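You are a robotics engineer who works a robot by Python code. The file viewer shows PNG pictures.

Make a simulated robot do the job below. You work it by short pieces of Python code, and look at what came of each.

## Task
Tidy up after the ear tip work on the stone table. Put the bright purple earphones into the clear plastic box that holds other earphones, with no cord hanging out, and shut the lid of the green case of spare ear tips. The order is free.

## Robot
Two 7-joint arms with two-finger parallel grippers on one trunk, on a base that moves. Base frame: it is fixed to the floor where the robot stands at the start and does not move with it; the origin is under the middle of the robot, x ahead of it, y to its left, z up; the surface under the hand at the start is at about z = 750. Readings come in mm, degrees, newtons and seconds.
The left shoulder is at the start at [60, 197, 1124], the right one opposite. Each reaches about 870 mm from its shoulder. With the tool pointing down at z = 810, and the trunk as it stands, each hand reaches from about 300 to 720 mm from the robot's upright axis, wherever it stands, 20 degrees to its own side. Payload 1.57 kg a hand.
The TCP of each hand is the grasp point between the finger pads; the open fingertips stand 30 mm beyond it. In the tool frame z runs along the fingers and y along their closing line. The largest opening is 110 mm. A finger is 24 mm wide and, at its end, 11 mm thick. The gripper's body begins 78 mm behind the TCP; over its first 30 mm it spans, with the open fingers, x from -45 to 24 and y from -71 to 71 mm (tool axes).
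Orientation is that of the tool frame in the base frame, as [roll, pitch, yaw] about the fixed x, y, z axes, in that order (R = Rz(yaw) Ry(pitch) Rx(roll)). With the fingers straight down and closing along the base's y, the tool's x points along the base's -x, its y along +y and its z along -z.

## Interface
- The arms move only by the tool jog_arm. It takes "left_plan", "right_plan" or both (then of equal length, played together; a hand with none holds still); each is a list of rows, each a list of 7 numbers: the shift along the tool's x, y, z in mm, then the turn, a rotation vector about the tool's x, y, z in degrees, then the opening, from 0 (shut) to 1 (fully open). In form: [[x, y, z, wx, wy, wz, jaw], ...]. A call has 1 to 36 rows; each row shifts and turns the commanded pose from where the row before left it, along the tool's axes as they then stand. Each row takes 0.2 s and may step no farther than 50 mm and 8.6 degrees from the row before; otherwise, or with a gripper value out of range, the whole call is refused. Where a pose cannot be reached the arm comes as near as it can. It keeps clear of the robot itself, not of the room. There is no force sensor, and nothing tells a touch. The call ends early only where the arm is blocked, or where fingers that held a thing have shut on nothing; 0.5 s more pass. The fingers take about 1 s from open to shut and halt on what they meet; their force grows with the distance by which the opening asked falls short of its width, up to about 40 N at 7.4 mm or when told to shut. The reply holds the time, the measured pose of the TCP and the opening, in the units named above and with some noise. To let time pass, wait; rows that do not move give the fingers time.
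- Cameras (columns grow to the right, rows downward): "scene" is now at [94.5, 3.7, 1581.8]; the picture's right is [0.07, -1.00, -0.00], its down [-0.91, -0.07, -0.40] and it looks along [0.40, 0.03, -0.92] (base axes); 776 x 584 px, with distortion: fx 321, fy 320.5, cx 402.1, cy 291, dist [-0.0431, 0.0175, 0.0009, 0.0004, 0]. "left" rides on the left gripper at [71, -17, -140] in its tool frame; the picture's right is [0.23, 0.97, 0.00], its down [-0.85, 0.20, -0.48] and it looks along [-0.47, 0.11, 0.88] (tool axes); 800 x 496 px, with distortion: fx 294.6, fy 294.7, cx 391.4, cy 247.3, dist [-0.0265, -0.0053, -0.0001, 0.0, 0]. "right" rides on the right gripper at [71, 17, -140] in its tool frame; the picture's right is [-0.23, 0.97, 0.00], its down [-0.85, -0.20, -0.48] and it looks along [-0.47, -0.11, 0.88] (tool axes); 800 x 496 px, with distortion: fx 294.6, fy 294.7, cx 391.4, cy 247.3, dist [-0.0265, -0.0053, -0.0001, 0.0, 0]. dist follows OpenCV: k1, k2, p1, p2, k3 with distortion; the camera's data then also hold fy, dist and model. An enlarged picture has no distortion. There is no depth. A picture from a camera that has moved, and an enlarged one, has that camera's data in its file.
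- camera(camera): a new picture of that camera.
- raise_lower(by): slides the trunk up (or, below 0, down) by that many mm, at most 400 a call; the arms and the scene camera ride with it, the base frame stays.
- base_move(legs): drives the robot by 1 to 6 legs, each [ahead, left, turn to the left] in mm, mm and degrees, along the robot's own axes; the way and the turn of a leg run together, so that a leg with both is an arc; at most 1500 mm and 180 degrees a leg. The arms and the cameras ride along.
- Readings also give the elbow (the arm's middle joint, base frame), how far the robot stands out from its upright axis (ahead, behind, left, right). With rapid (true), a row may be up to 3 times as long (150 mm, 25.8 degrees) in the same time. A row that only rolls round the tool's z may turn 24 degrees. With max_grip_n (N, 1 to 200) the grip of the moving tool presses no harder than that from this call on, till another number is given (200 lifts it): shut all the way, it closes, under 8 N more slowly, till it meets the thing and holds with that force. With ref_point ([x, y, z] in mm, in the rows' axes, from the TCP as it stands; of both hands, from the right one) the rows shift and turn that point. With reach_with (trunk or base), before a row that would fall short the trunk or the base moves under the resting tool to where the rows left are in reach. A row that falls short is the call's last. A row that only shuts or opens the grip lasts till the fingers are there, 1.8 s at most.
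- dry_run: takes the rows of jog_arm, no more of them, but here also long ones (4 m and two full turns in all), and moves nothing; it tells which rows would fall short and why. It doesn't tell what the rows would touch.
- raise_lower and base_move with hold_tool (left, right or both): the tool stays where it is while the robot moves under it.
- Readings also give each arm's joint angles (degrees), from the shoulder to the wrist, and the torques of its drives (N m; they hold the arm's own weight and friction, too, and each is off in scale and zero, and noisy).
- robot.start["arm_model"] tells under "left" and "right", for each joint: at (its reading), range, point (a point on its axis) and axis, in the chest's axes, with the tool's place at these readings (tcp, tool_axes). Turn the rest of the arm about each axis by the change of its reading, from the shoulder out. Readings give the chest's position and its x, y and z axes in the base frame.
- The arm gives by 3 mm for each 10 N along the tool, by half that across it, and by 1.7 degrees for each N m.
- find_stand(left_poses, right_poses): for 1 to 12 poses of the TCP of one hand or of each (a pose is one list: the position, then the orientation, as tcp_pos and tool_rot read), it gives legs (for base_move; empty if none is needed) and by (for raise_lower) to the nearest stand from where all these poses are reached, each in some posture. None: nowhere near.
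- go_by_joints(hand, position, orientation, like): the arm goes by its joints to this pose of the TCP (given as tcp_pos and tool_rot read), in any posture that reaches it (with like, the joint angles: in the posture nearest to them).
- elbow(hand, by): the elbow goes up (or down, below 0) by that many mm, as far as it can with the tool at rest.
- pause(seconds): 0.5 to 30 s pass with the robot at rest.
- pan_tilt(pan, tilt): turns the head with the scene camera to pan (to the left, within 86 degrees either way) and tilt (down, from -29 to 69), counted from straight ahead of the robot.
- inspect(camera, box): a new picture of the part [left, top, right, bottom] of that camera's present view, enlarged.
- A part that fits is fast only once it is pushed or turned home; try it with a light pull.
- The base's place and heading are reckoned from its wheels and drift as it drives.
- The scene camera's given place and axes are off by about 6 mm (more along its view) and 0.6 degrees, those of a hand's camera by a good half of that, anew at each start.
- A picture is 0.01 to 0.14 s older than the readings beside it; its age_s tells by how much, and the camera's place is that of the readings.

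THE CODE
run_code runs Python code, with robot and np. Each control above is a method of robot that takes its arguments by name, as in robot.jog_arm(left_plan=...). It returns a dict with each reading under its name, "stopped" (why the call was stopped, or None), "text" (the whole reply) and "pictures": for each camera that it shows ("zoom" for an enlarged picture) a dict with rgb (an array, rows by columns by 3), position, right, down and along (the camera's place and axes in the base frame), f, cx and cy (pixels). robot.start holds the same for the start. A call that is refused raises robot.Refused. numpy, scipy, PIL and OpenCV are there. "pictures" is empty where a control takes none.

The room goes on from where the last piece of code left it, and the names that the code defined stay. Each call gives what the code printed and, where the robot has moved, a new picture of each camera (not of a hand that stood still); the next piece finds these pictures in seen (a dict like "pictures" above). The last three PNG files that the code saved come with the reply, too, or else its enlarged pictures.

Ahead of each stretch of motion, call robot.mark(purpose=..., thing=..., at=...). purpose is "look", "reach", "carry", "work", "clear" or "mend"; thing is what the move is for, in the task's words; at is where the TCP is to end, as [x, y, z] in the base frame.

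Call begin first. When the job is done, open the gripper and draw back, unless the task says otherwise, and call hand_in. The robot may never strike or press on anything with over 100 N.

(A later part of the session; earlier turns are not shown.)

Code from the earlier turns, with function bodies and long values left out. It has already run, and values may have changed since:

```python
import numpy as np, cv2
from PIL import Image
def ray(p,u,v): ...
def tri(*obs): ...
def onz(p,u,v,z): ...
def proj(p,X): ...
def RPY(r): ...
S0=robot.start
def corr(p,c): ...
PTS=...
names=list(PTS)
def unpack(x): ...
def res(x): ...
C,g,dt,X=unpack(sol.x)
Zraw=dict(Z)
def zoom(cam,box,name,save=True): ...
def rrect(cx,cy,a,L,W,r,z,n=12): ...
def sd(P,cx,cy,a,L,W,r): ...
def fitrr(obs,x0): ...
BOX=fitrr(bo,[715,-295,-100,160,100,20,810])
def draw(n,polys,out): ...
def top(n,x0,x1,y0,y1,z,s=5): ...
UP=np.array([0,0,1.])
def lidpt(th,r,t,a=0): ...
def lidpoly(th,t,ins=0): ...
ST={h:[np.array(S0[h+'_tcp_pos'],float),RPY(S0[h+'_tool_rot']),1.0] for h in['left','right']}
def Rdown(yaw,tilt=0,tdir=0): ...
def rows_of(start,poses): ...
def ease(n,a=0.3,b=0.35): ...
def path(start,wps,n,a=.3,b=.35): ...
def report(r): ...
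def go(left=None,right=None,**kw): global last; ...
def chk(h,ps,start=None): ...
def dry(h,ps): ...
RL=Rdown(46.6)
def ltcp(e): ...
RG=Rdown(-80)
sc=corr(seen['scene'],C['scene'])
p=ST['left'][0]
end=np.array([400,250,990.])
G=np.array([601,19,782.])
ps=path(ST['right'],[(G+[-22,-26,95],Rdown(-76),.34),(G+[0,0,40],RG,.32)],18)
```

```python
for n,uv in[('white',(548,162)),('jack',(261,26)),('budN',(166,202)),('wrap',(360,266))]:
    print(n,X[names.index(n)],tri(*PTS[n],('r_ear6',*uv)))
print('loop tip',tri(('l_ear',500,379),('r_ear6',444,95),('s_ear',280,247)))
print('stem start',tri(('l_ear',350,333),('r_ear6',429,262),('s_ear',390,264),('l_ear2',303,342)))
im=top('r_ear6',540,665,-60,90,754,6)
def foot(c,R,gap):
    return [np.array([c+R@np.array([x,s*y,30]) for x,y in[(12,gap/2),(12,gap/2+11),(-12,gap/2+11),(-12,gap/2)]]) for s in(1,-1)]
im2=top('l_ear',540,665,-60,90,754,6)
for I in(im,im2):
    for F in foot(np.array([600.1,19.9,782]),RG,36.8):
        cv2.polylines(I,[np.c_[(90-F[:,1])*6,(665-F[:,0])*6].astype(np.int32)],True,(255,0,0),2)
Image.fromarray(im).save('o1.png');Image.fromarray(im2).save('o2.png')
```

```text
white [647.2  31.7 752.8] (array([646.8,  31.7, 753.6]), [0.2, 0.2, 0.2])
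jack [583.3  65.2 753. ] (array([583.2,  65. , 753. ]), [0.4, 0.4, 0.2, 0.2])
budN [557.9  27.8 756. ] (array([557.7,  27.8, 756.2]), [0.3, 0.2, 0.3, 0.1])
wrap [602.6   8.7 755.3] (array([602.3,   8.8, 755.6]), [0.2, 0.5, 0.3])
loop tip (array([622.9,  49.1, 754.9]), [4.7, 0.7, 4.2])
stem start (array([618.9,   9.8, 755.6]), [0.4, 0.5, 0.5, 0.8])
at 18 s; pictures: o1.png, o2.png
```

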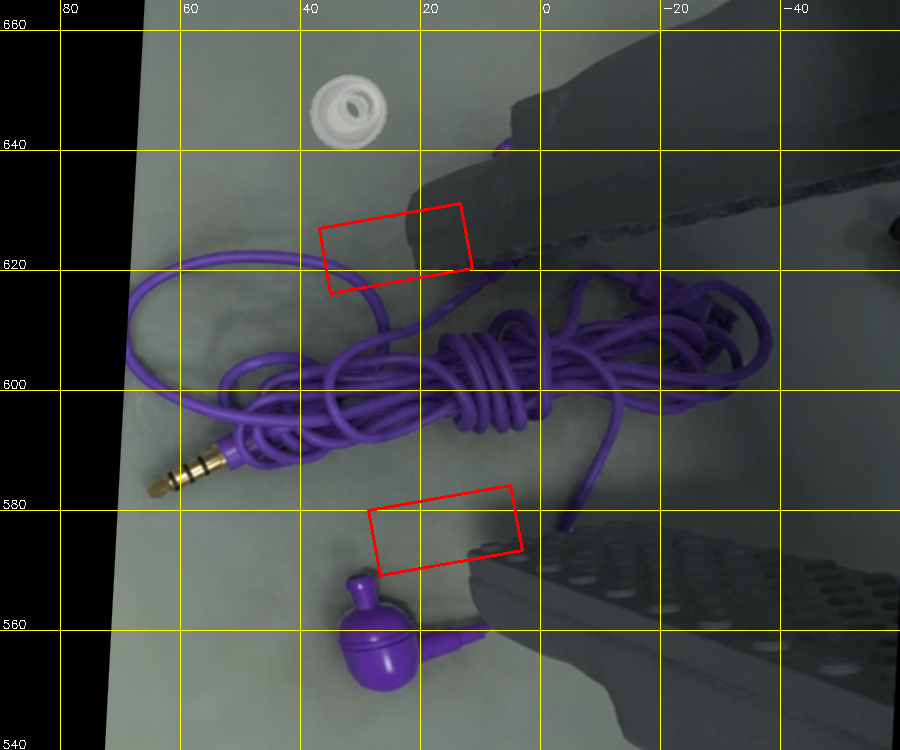

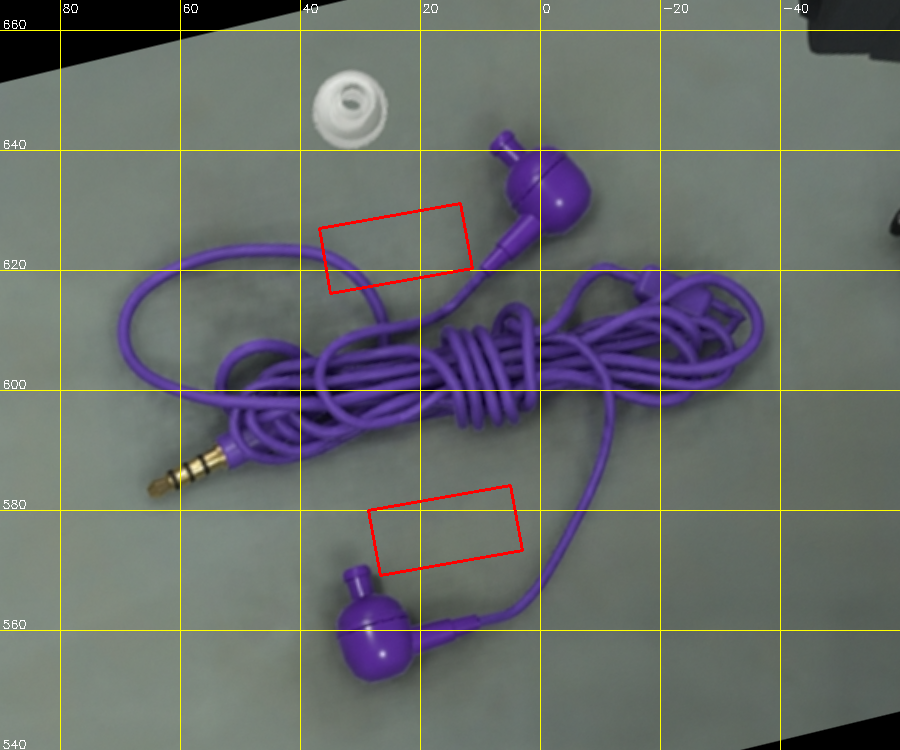

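```python
ST['right'][0]=np.array(last['right_tcp_pos'],float)
G=np.array([600.8,20.3,781.6])
ps=path(ST['right'],[(G,RG,.28)],5,a=.3,b=.6);chk('right',ps)
robot.mark(purpose='reach',thing='bright purple earphones',at=G.tolist())
r=go(right=ps+[(G,RG,.28),(G,RG,0)],max_grip_n=15)
zoom('right',[310,110,510,290],'r_ear7')
zoom('left',[120,170,240,260],'l_ear7')
```

```text
right 5 max step 12.5 0.0
stopped None t 20.9
left [396.6, 252.7, 989.5] [179.9, -0.1, -169.6] gap 109.0 cmd [400. 250. 990.] 
  q [37.0, 11.9, 30.7, 123.2, -8.6, 46.9, 9.4] 
  tau [-0.37, -9.03, 0.51, -6.69, -0.05, 0.19, 0.13] elbow [145.4, 241.3, 1422.6]
right [601.1, 20.4, 781.7] [179.9, 0.1, 99.7] gap 16.7 cmd [600.8  20.3 781.6] 
  q [-23.9, 73.9, -4.6, 51.3, 5.2, 54.8, 99.9] 
  tau [0.38, -15.97, -0.39, -3.56, -0.11, 0.26, -0.09] elbow [343.2, -80.0, 1176.3]
chest [2.0, 1.2, 1122.5] base [-1.9, 1.3, -0.2]
at 21 s; pictures: scene, right, r_ear7.png, l_ear7.png
```

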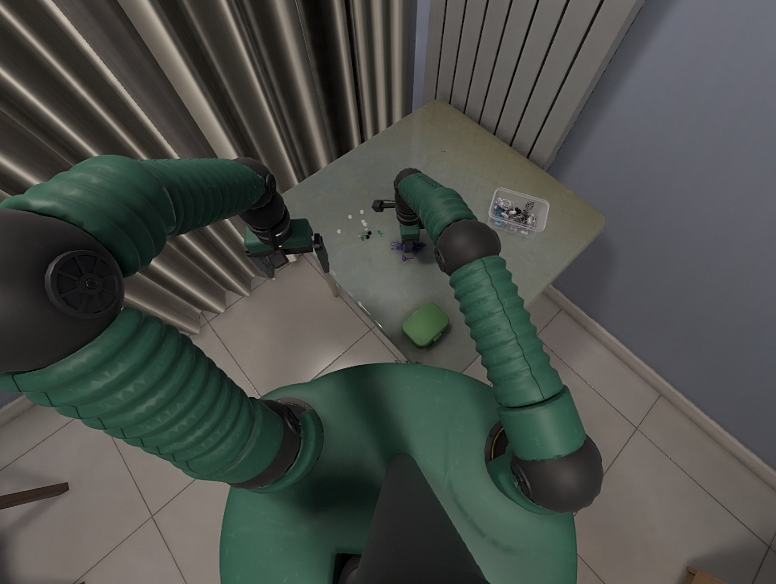

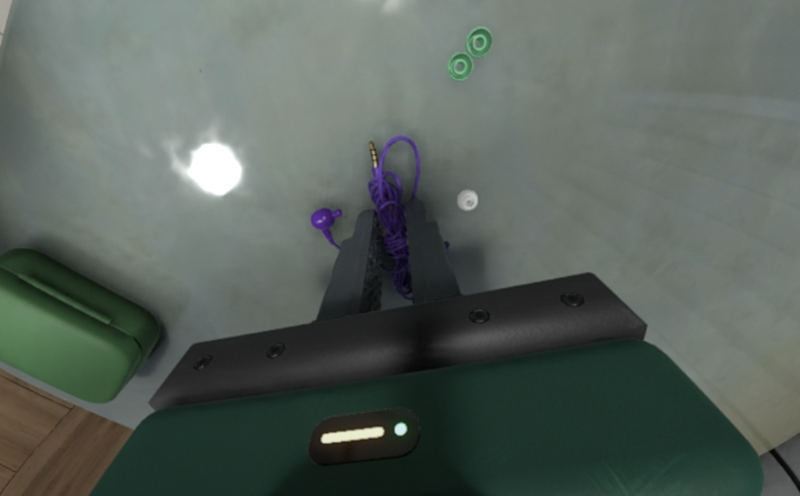

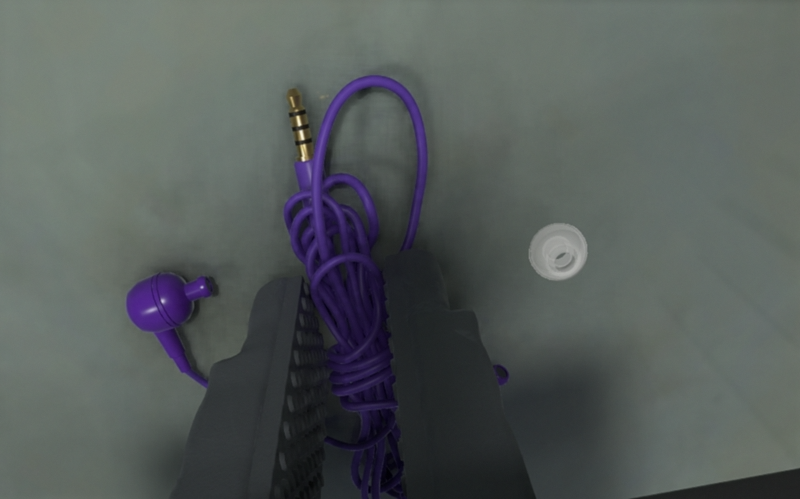

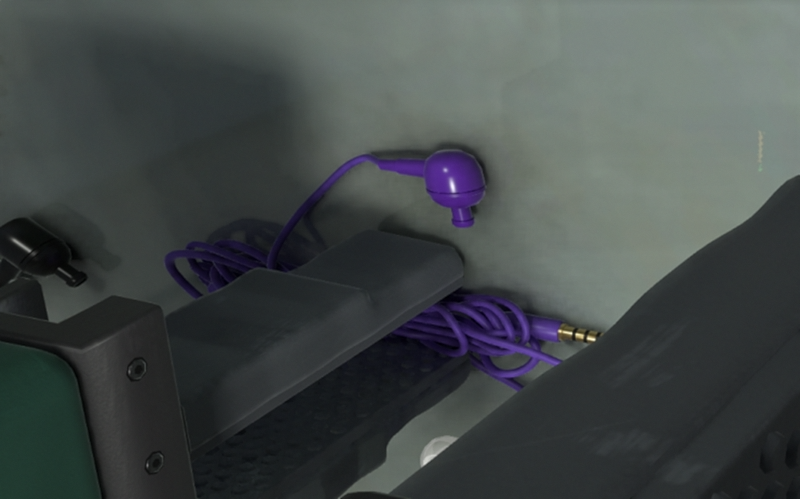

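```python
ps=path(ST['right'],[(G+[0,0,50],RG,0),(G+[8,-25,115],Rdown(-82,2,-15),0)],8,a=.5,b=.3);chk('right',ps)
robot.mark(purpose='carry',thing='bright purple earphones',at=[718,-308,825])
r=go(right=ps)
zoom('right',[290,110,510,310],'r_ear8')
c=proj(corr(Zraw['l_ear7']|{k:S0['pictures']['left'][k] for k in('f','cx','cy','fy','dist')},C['left']),ST['right'][0]-[0,0,45]);print(c)
zoom('left',[max(0,c[0]-80),c[1]-60,c[0]+80,c[1]+60],'l_ear8')
c=proj(sc,ST['right'][0]-[0,0,40])
zoom('scene',[c[0]-40,c[1]-30,c[0]+40,c[1]+30],'s_ear8')
```

```text
right 8 max step 21.3 1.0
stopped None t 23.0
left [396.8, 252.5, 989.4] [179.9, -0.1, -169.6] gap 109.0 cmd [400. 250. 990.] 
  q [37.1, 11.9, 30.7, 123.2, -8.5, 46.9, 9.3] 
  tau [-0.15, -9.83, 0.31, -6.4, -0.03, 0.19, 0.09] elbow [145.4, 241.3, 1422.6]
right [608.6, -5.7, 897.4] [178.1, 0.8, 97.9] gap 16.7 cmd [608.8  -4.7 896.6] 
  q [-22.9, 58.3, -6.4, 60.0, 5.0, 60.1, 99.4] 
  tau [-0.46, -15.43, -0.36, -4.68, -0.14, 0.08, -0.02] elbow [321.4, -87.5, 1256.1]
chest [2.3, 0.9, 1122.5] base [-1.9, 1.3, -0.2]
[105.8 258.9]
at 24 s; pictures: scene, right, r_ear8.png, l_ear8.png, s_ear8.png
```

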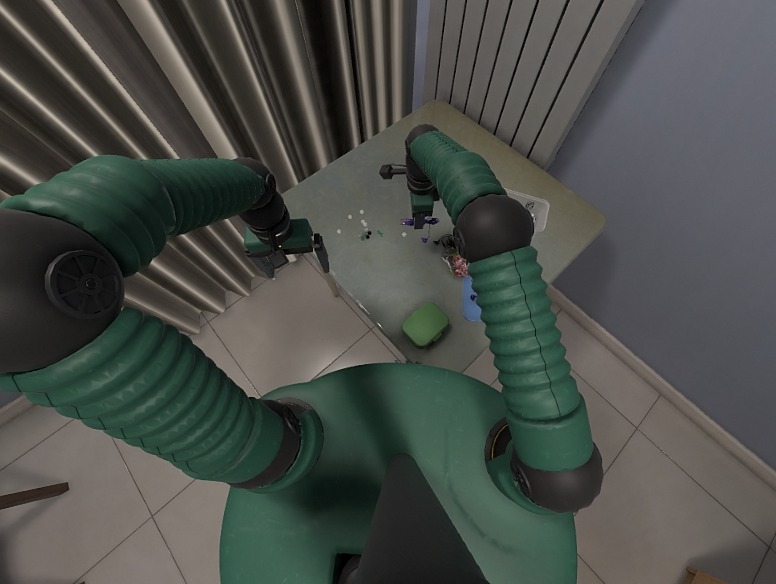

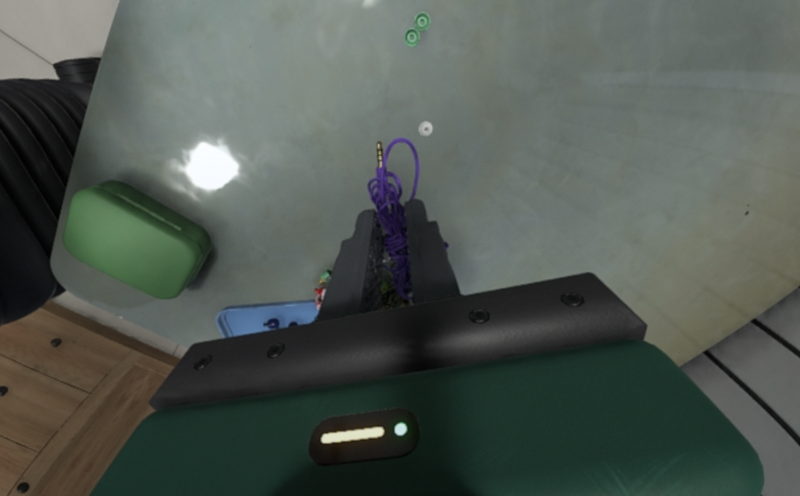

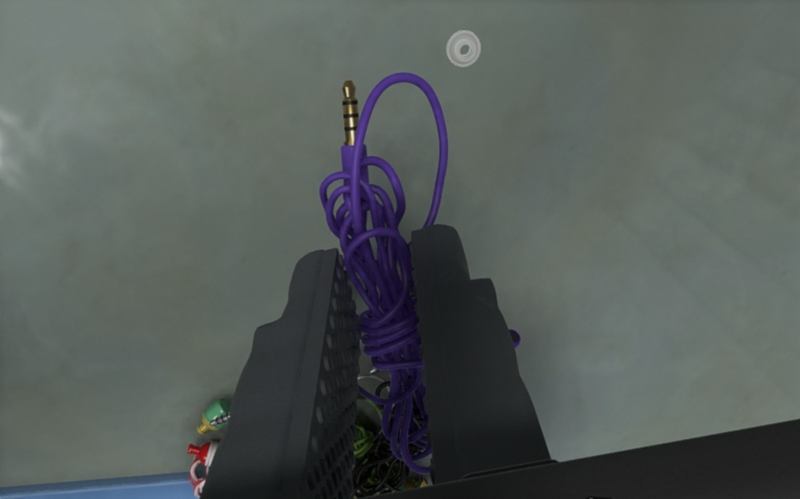

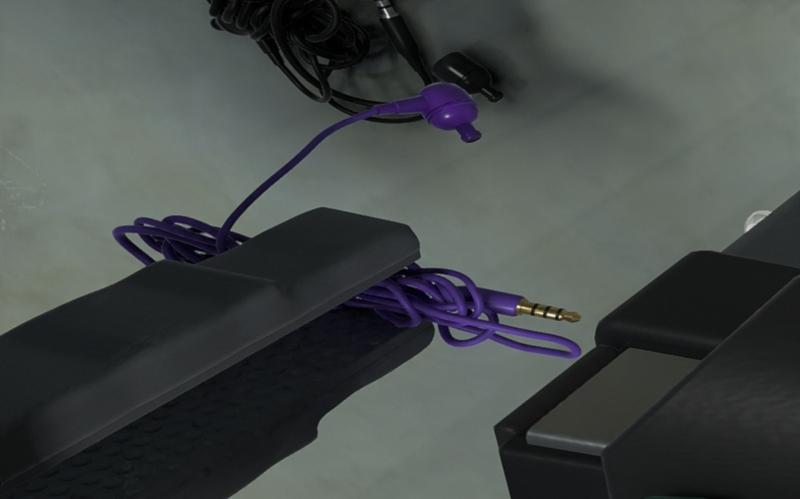

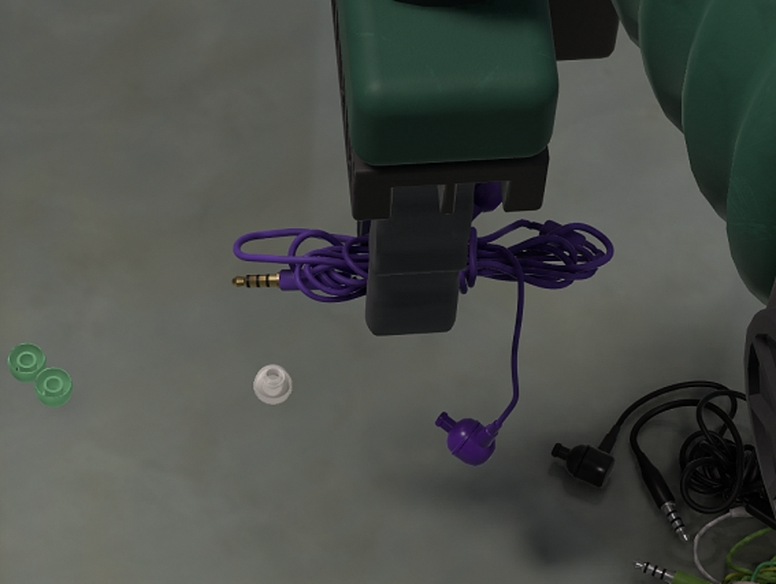

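```python
P8=np.array(last['right_tcp_pos']);R8=RPY(last['right_tool_rot'])
EP={}
for n,o in {'budN':[('s_ear8',470,441),('l_ear8',450,105)],'nozN':[('s_ear8',441,418),('l_ear8',473,137)],'stem':[('s_ear8',500,421),('l_ear8',378,111)],'jack':[('s_ear8',233,281),('l_ear8',580,317),('r_ear8',348,81)],'end':[('s_ear8',611,250),('l_ear8',115,233)],'loop':[('s_ear8',236,246),('l_ear8',578,351),('r_ear8',402,77)]}.items():
    x,e=tri(*o);EP[n]=R8.T@(x-P8);print(n,x,e,EP[n])
x,e=tri(('s_ear8',484,193),('r_ear8',500,375));print(x,e,R8.T@(x-P8))
ba=np.radians(BOX[2]);BL=np.array([np.cos(ba),np.sin(ba),0]);BW=np.array([-np.sin(ba),np.cos(ba),0]);BC=np.array([BOX[0],BOX[1],0])
def inbox(x): return np.array([(x-BC)@BL,(x-BC)@BW,x[2]])
print(BL,BW)
for n,a,b in [('white bud top',(325,293),(474,288)),('white bud 2',(255,305),(548,292)),('black loop',(465,206),(300,335)),('black loop b',(455,205),(335,345)),('white loop',(350,412),(440,167)),('white wrap',(456,362),(345,205)),('wrap2',(228,215),(565,365)),('black wrap',(415,295),(395,268)),('white top loop',(225,183),(575,409)),('white jack',(175,290),(627,312))]:
    x,e=tri(('s_box',*a),('l_box',*b));print(n,inbox(x),e)
bb=[('s_box',u,v) for u,v in[(129,378),(140,400),(300,448),(465,496),(490,485),(512,380),(525,325)]]+[('l_box',u,v) for u,v in[(335,66),(500,143),(665,222),(675,245),(655,325),(640,385)]]
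for n,u,v in bb:print(inbox(onz(n,u,v,750)))
ims=[top(n,640,820,-420,-205,772,4) for n in('s_box','l_box')]
for I in ims:
    F=rrect(*BOX);cv2.polylines(I,[np.c_[(-205-F[:,1])*4,(820-F[:,0])*4].astype(np.int32)],True,(255,0,0),1)
Image.fromarray(ims[0]).save('o1.png');Image.fromarray(ims[1]).save('o2.png')
```

```text
budN [591.4 -29.4 810.8] [1.4, 1.4] [-19.9 -23.2  86.2]
nozN [596.9 -20.4 814.3] [1.0, 1.0] [-11.8 -16.3  82.8]
stem [589.7 -37.1 825.4] [1.2, 1.2] [-27.5 -25.4  71.6]
jack [607.6  42.2 860.6] [1.1, 1.1, 0.2] [48.1  4.4 36.3]
end [618.6 -63.6 870.2] [1.7, 1.7] [-58.4   1.   28. ]
loop [620.   42.1 860.7] [0.8, 0.7, 0.1] [46.3 16.6 36.6]
[636.6 -28.6 875.2] [3.0, 3.0] [-26.2  23.9  23.4]
[-0.3 -1.   0. ] [ 1.  -0.3  0. ]
white bud top [-10.4  12.8 772.3] [0.0, 0.0]
white bud 2 [-35.4   4.7 763.7] [0.2, 0.2]
black loop [ 28.7  42.3 809.8] [0.7, 0.7]
black loop b [ 28.3  56.4 792.3] [0.4, 0.4]
white loop [ 11.9 -36.5 767.1] [1.2, 1.2]
white wrap [ 48.9   4.2 764.2] [0.6, 0.6]
wrap2 [-58.7  24.1 786.3] [1.7, 1.7]
black wrap [ 24.9  24.2 769.4] [2.0, 2.0]
white top loop [-61.7  52.3 775.2] [0.2, 0.2]
white jack [-69.3  -2.6 766.1] [1.2, 1.2]
[-75.9 -38.  750. ]
[-69.1 -47.3 750. ]
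[ -1.6 -48.6 750. ]
[ 66.8 -49.3 750. ]
[ 75.6 -40.6 750. ]
[ 75.7  14.2 750. ]
[ 76.4  44.  750. ]
[ 68.2 -49.3 750. ]
[  1.6 -48.4 750. ]
[-69.5 -46.6 750. ]
[-75.8 -37.6 750. ]
[-75.4   7.6 750. ]
[-75.1  43.6 750. ]
at 24 s; pictures: o1.png, o2.png
```

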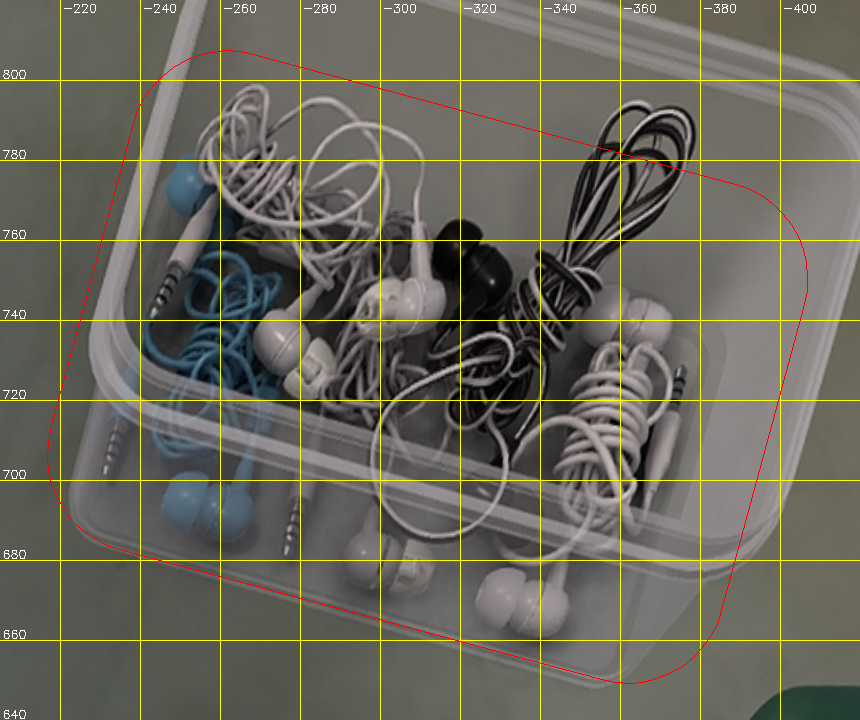

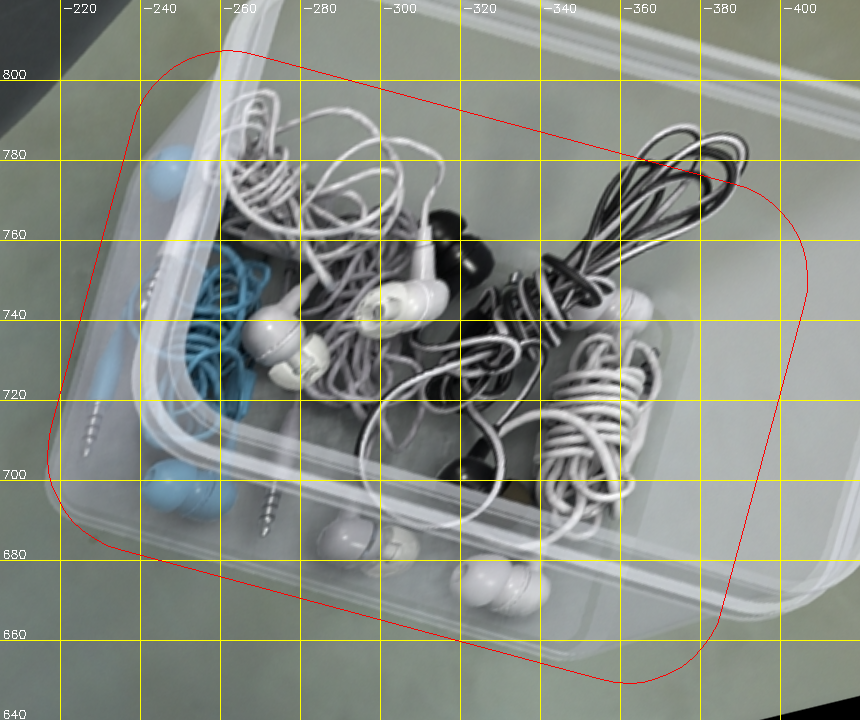

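```python
def bpose(L,W,z,tilt,j=0,yaw=-105):
    R=Rdown(yaw,tilt,-15);return (BC+L*BL+W*BW+UP*z-R@np.array([0,0,30.]),R,j)
for t1,t2 in[(10,8),(12,10),(14,12),(16,14)]:
    wps=[bpose(-110,-24,900,t1,yaw=-101),bpose(-35,-21,893,t1),bpose(-12,-20,865,t2)]
    ps=path(ST['right'],wps,15);print(t1,t2,wps[-1][0]);chk('right',ps)
    dry('right',ps+[bpose(-12,-19,825,t2-1),bpose(-12,-4,785,t2-2)])
```

```text
10 8 [ 708.  -294.   894.7]
right 15 max step 32.1 3.0
right hand would fall short: row 8, 17 (row 8: the arm is stretched; short by 19.0 mm and 1.0 degrees; no clear posture reaches the last pose from here; it does with the base 100.0 mm ahead and 0.0 to the left; it does with the tool turned by [15.0, -26.0, 2.0] degrees about the base axes; with reach_with the robot looks for a place from which the rows are in reach)
12 10 [ 707.  -293.8  894.5]
right 15 max step 32.0 3.1
right hand would fall short: row 17 (row 17: the arm is stretched; short by 30.0 mm and 1.0 degrees; no clear posture reaches the last pose from here; it does with the base 100.0 mm ahead and 0.0 to the left; it does with the tool turned by [15.0, -26.0, 3.0] degrees about the base axes; with reach_with the robot looks for a place from which the rows are in reach)
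14 12 [ 706.  -293.5  894.3]
right 15 max step 31.8 3.4
right hand would fall short: row 17 (row 17: the arm is stretched; short by 11.0 mm and 0.0 degrees; no clear posture reaches the last pose from here; it does with the base 100.0 mm ahead and 0.0 to the left; it does with the tool turned by [-4.0, -14.0, 0.0] degrees about the base axes; with reach_with the robot looks for a place from which the rows are in reach)
16 14 [ 705.  -293.2  894.1]
right 15 max step 31.7 3.6
every row is in reach
at 24 s; pictures: scene
```

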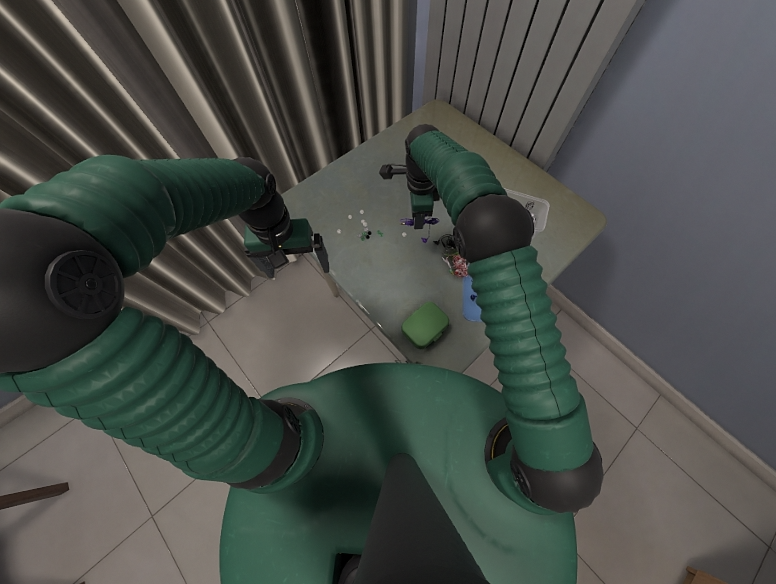

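```python
wps=[bpose(-110,-26,900,16,yaw=-101),bpose(-35,-23,893,17),bpose(-12,-22,865,16)]
ps=path(ST['right'],wps,16,a=.25,b=.5);chk('right',ps)
robot.mark(purpose='carry',thing='bright purple earphones',at=bpose(-12,-4,785,15)[0].round(1).tolist())
r=go(right=ps)
zoom('right',[270,110,550,320],'r_ear9')
c=proj(sc,ST['right'][0]-[0,0,70])
zoom('scene',[c[0]-45,c[1]-35,c[0]+45,c[1]+35],'s_ear9')
```

```text
right 16 max step 32.1 3.5
stopped None t 27.6
left [397.9, 250.2, 990.2] [179.8, -0.1, -169.6] gap 109.0 cmd [400. 250. 990.] 
  q [37.1, 11.8, 30.7, 123.2, -8.5, 46.9, 9.3] 
  tau [-0.28, -9.28, 0.35, -6.46, -0.03, 0.2, 0.13] elbow [145.4, 241.3, 1422.6]
right [702.4, -292.7, 892.7] [163.9, 0.2, 75.1] gap 16.7 cmd [ 702.1 -292.5  893.8] 
  q [2.6, 61.5, -10.8, 56.9, 9.6, 46.1, 92.7] 
  tau [0.31, -16.41, -0.58, -4.61, -0.05, -0.28, -0.06] elbow [345.1, -216.0, 1240.1]
chest [2.9, 0.7, 1122.2] base [-1.9, 1.3, -0.2]
at 28 s; pictures: scene, right, r_ear9.png, s_ear9.png
```

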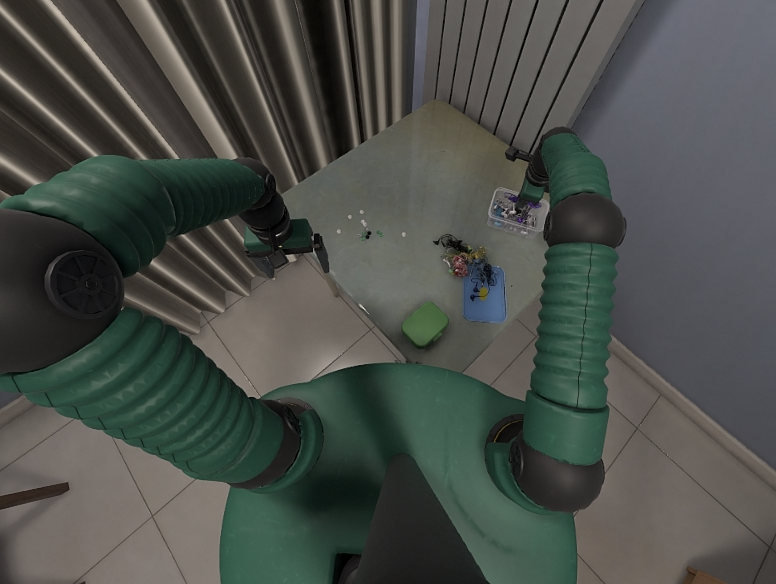

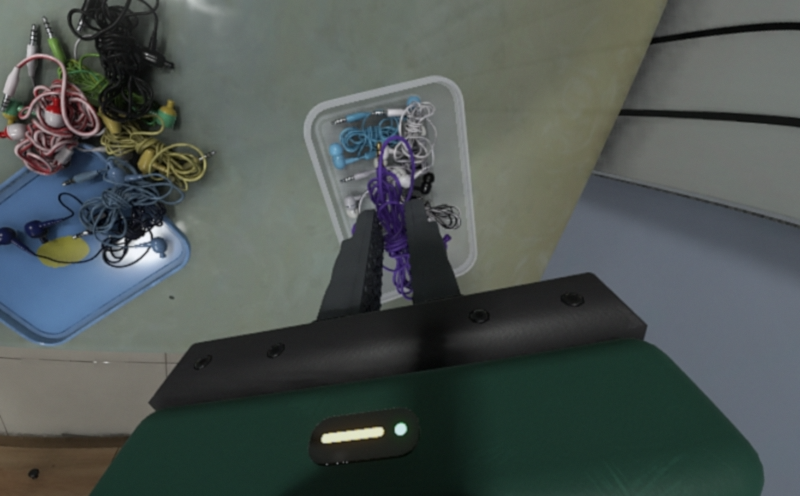

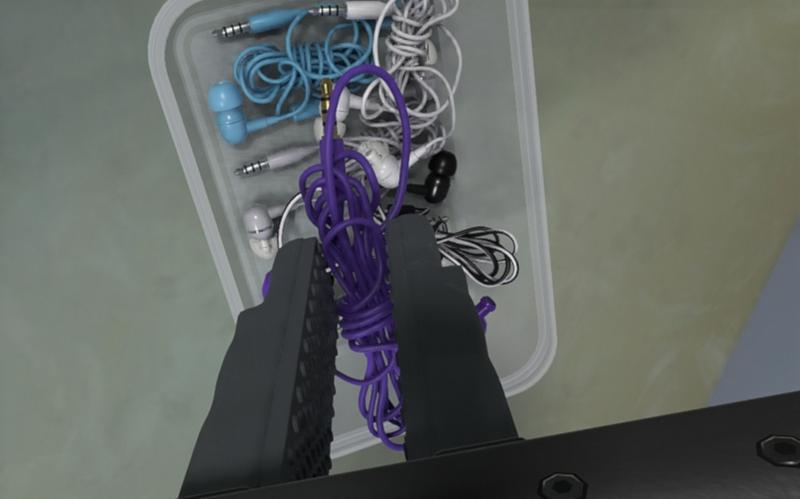

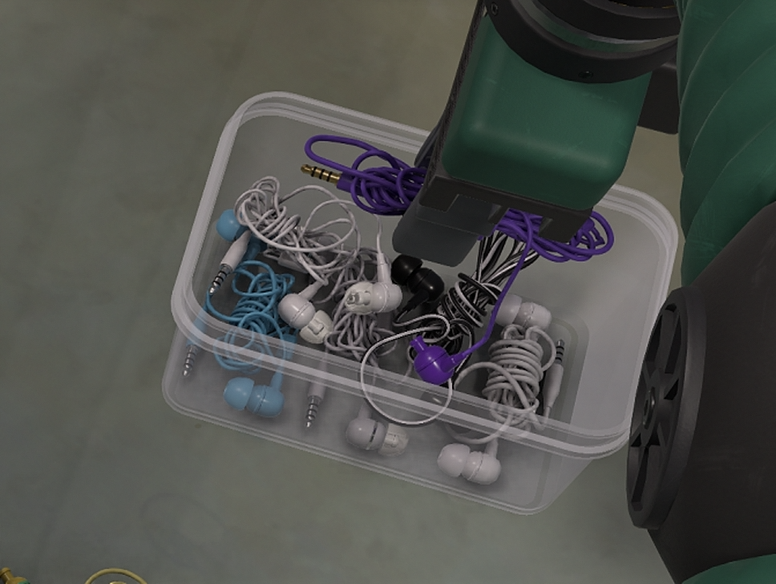

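```python
zoom('right',[290,65,490,310],'r_box9',False)
draw('r_box9',[rrect(*BOX)],'o1.png')
for n,o in {'budN':[('s_ear9',435,363),('r_ear9',283,287)],'white bud':[('s_ear9',372,297),('r_ear9',383,164)],'white bud2':[('s_ear9',297,309),('r_ear9',335,106)],'whitewrap':[('s_ear9',265,215),('r_ear9',410,38)],'white jack':[('s_ear9',211,293),('r_ear9',312,11)],'black bud':[('s_ear9',407,268),('r_ear9',443,164)],'blk loop':[('s_box',480,207),('r_ear9',517,266),('l_box',290,325)],'white loop':[('s_ear9',375,410),('r_ear9',282,225),('s_box',328,403)]}.items():
    x,e=tri(*o);print(n,inbox(x),e)
zoom('left',[0,190,60,330],'l_box9')
```

```text
budN [ 10.3 -40.5 808.2] [0.4, 0.4]
white bud [-10.5  13.4 771.2] [0.0, 0.0]
white bud2 [-36.3   0.8 768.2] [0.0, 0.0]
whitewrap [-56.2  30.  780.8] [2.5, 2.5]
white jack [-69.1   1.9 762.7] [0.3, 0.3]
black bud [  1.3  42.2 758.9] [0.6, 0.6]
blk loop [ 35.8  47.2 804.1] [0.8, 2.0, 2.6]
white loop [  3.1 -30.8 761.4] [1.1, 0.8, 0.9]
at 28 s; pictures: o1.png, l_box9.png
```

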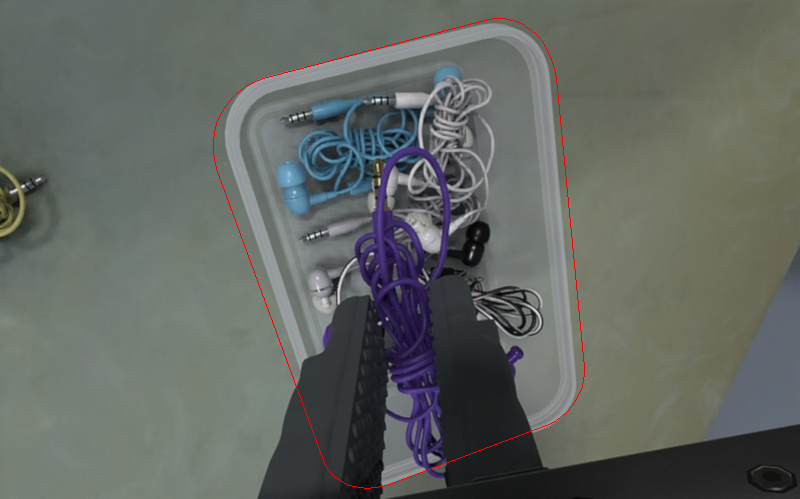

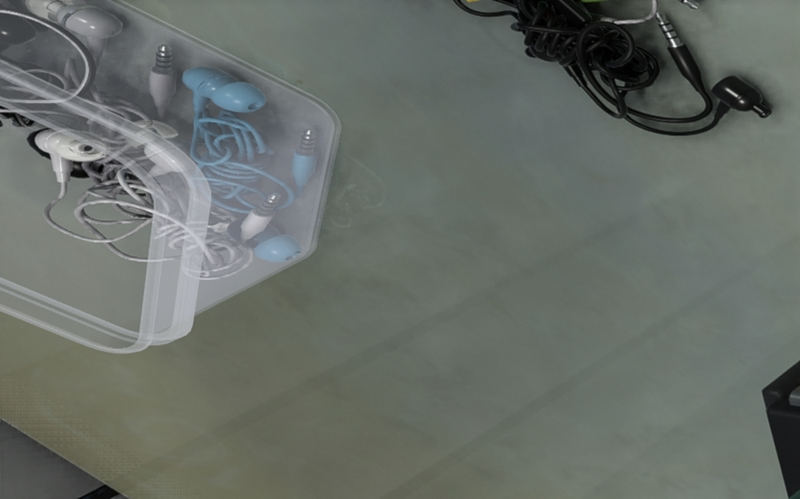

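```python
wps=[bpose(-12,-14,826,16),bpose(-11,-8,783,15)]
ps=path(ST['right'],wps,9,a=.3,b=.5);chk('right',ps);dry('right',ps)
robot.mark(purpose='carry',thing='bright purple earphones',at=wps[-1][0].round(1).tolist())
r=go(right=ps)
zoom('right',[250,80,530,330],'r_ear10')
zoom('scene',[478,180,558,240],'s_ear10')
```

```text
right 9 max step 12.9 0.3
every row is in reach
stopped None t 30.3
left [397.9, 250.2, 990.2] [179.8, -0.1, -169.6] gap 109.0 cmd [400. 250. 990.] 
  q [37.1, 11.8, 30.7, 123.2, -8.5, 46.8, 9.3] 
  tau [-0.34, -9.35, 0.19, -6.54, -0.05, 0.22, 0.11] elbow [145.4, 241.3, 1422.6]
right [715.8, -299.1, 811.0] [164.7, 0.0, 75.2] gap 16.6 cmd [ 715.9 -297.2  812. ] 
  q [4.3, 75.8, -10.3, 43.5, 10.5, 45.9, 93.1] 
  tau [0.36, -17.41, -0.22, -4.33, 0.02, -0.26, -0.1] elbow [368.7, -227.6, 1168.4]
chest [2.9, 0.6, 1122.2] base [-1.9, 1.3, -0.2]
at 31 s; pictures: scene, right, r_ear10.png, s_ear10.png
```

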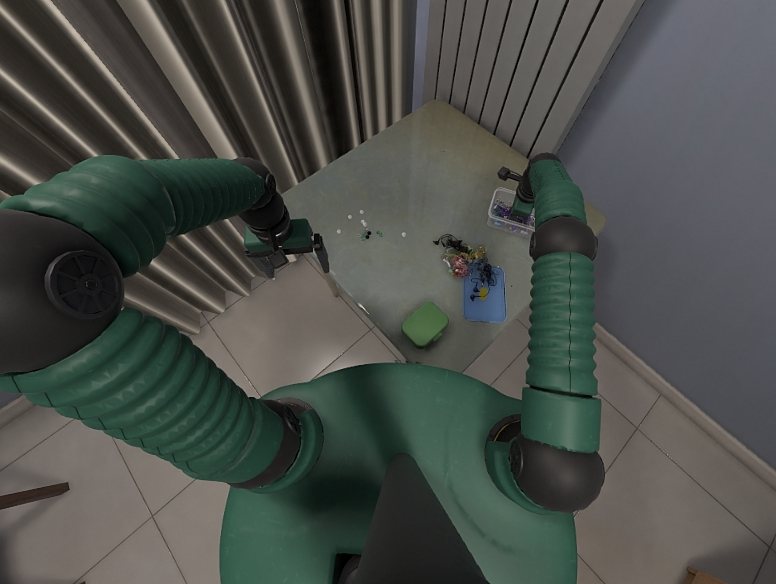

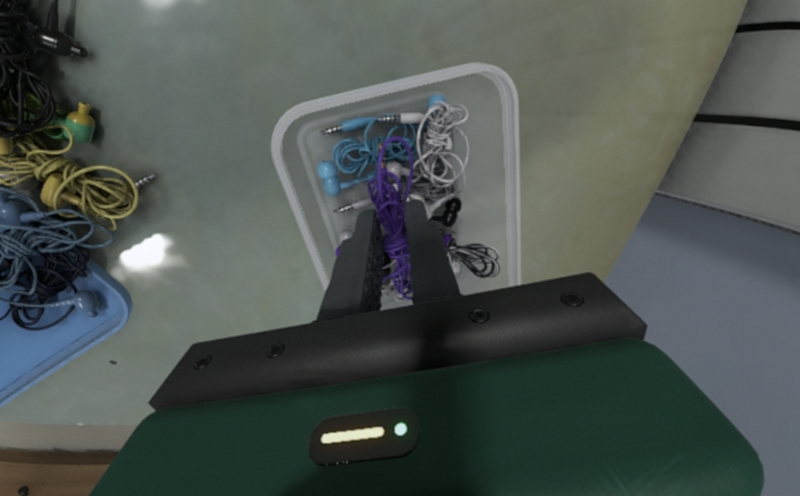

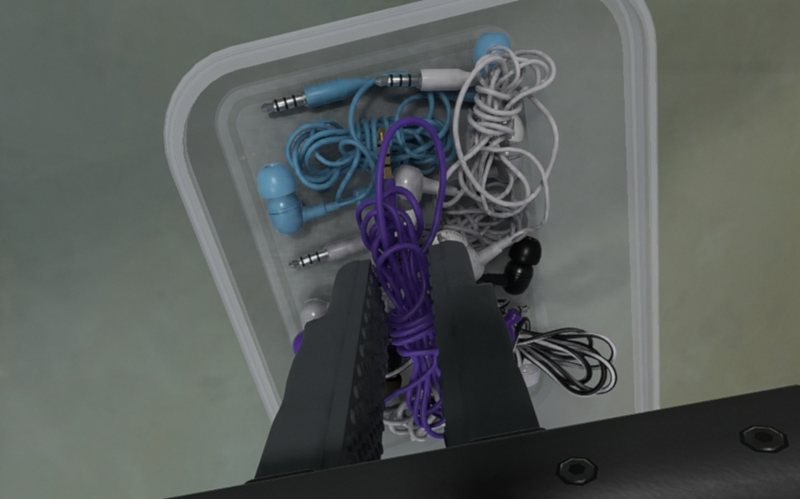

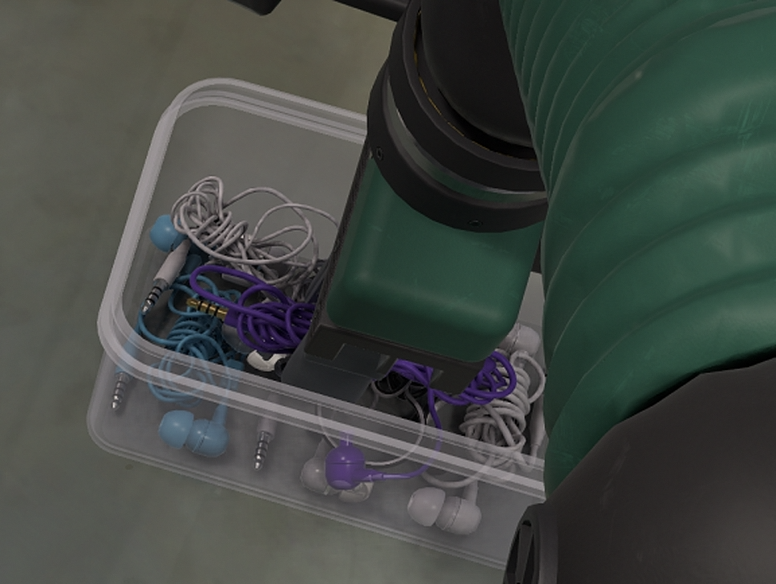

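```python
p,R,_=ST['right']
robot.mark(purpose='clear',thing='bright purple earphones',at=p.round(1).tolist())
r=go(right=[(p,R,.3)])
zoom('right',[250,80,530,330],'r_ear11')
zoom('scene',[478,180,558,240],'s_ear11')
```

```text
stopped None t 31.1
left [397.8, 250.2, 990.2] [179.8, -0.1, -169.6] gap 109.0 cmd [400. 250. 990.] 
  q [37.1, 11.8, 30.7, 123.2, -8.5, 46.8, 9.3] 
  tau [-0.35, -9.65, 0.38, -6.55, -0.06, 0.2, 0.12] elbow [145.4, 241.3, 1422.6]
right [716.1, -299.4, 811.5] [164.7, 0.1, 75.2] gap 32.5 cmd [ 715.9 -297.2  812. ] 
  q [4.4, 75.9, -10.3, 43.2, 10.5, 46.2, 93.1] 
  tau [0.31, -17.31, -0.44, -4.25, -0.03, -0.23, -0.1] elbow [367.7, -228.4, 1166.6]
chest [2.9, 0.7, 1122.2] base [-1.9, 1.3, -0.2]
at 32 s; pictures: scene, right, r_ear11.png, s_ear11.png
```

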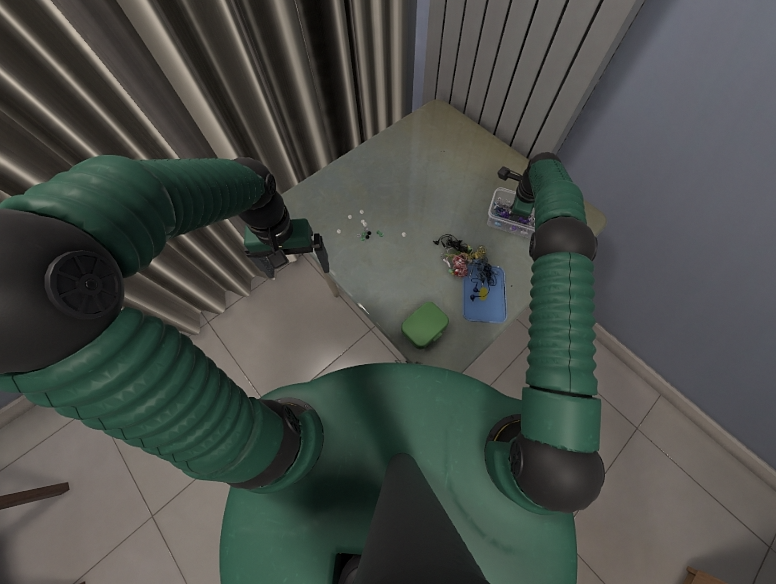

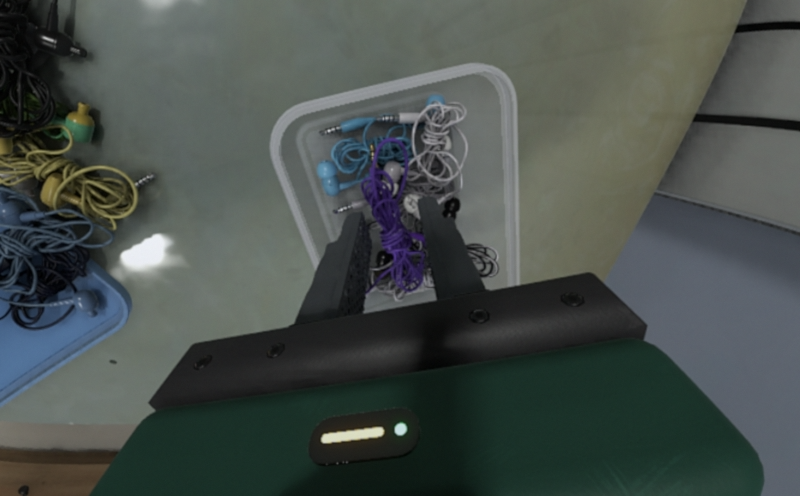

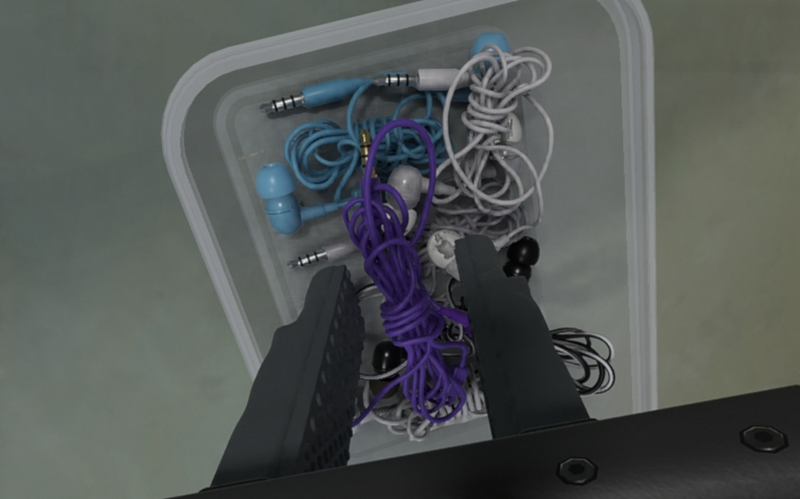

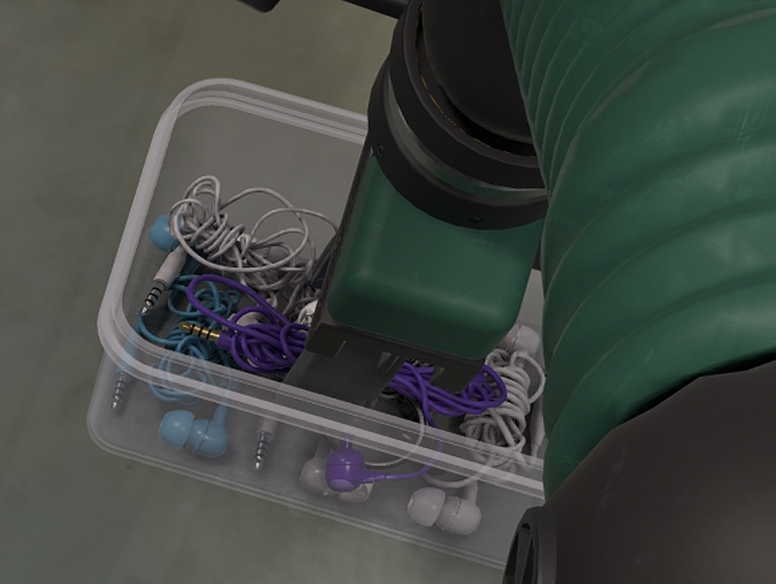

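```python
p,R,_=ST['right']
end=np.array([570,-345,985.])
ps=path(ST['right'],[(p-R[:,2]*35,R,.3),(p-R[:,2]*80,R,.3),(end,Rdown(-100,10,-15),1)],12,a=.5,b=.35);chk('right',ps)
robot.mark(purpose='clear',thing='bright purple earphones',at=end.tolist())
r=go(right=ps)
zoom('scene',[478,180,558,240],'s_box12',False);draw('s_box12',[rrect(*BOX)],'o1.png')
rc=corr(r['pictures']['right'],C['right']) if 'right' in r['pictures'] else corr(robot.camera(camera='right')['pictures']['right'],C['right'])
c=proj(rc,[728,-312,785]);print(c)
zoom('right',[c[0]-90,c[1]-85,c[0]+90,c[1]+85],'r_box12')
zoom('scene',[280,90,600,380],'s_table12')
```

```text
right 12 max step 31.5 1.6
stopped None t 34.6
left [398.0, 250.1, 990.1] [179.8, -0.1, -169.6] gap 109.0 cmd [400. 250. 990.] 
  q [37.0, 12.1, 30.7, 123.2, -8.7, 46.7, 9.5] 
  tau [-0.05, -9.85, 0.43, -6.37, -0.05, 0.19, 0.1] elbow [144.4, 240.5, 1420.5]
right [571.8, -344.3, 983.3] [169.8, 1.0, 79.9] gap 110.2 cmd [ 570. -345.  985.] 
  q [10.2, 34.8, -8.6, 87.6, 7.1, 47.6, 78.9] 
  tau [0.42, -12.49, -0.26, -4.3, -0.04, -0.11, -0.03] elbow [264.6, -239.3, 1360.8]
chest [2.4, 0.1, 1123.2] base [-1.9, 1.3, -0.2]
[481.7  75.8]
Traceback (most recent call last):
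  File "code29", line 10, in <module>
    zoom('right',[c[0]-90,c[1]-85,c[0]+90,c[1]+85],'r_box12')
    ~~~~^^^^^^^^^^^^^^^^^^^^^^^^^^^^^^^^^^^^^^^^^^^^^^^^^^^^^
  File "code9", line 5, in zoom
    r=robot.inspect(camera=cam,box=[int(b) for b in box])
Refused: -9 is not a number from 0 to 496
at 35 s; pictures: scene, right, o1.png
```

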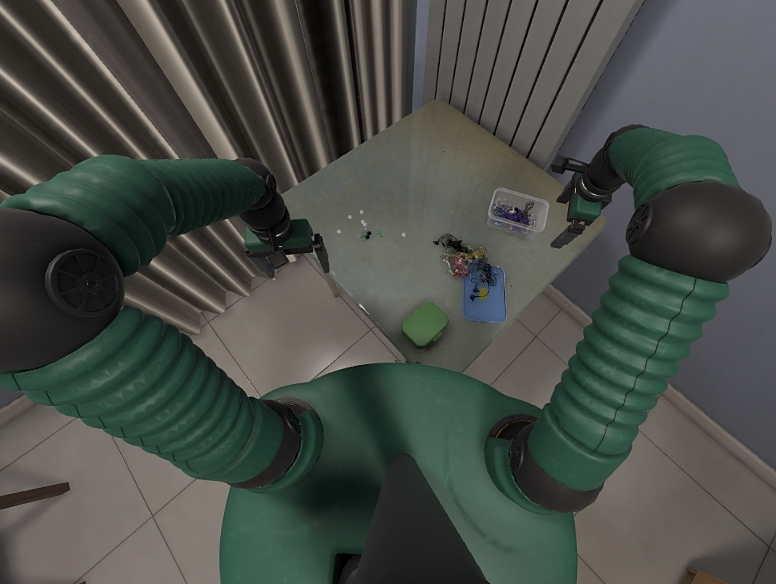

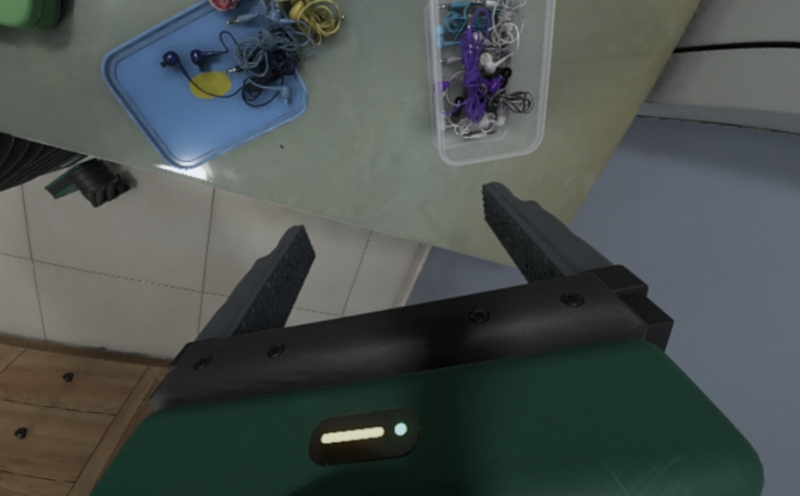

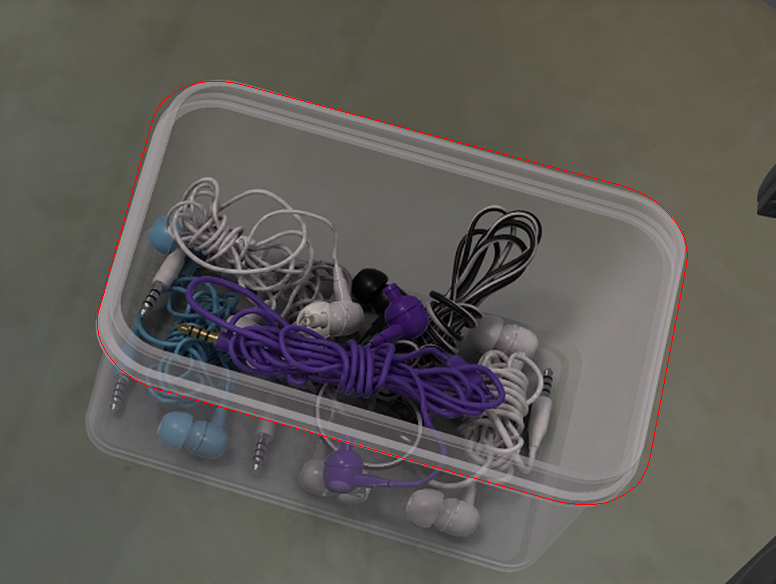

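```python
zoom('right',[400,0,570,170],'r_box12')
zoom('scene',[390,295,460,355],'s_case12')
zoom('scene',[280,90,600,380],'s_table12')
```

```text
at 35 s; pictures: r_box12.png, s_case12.png, s_table12.png
```

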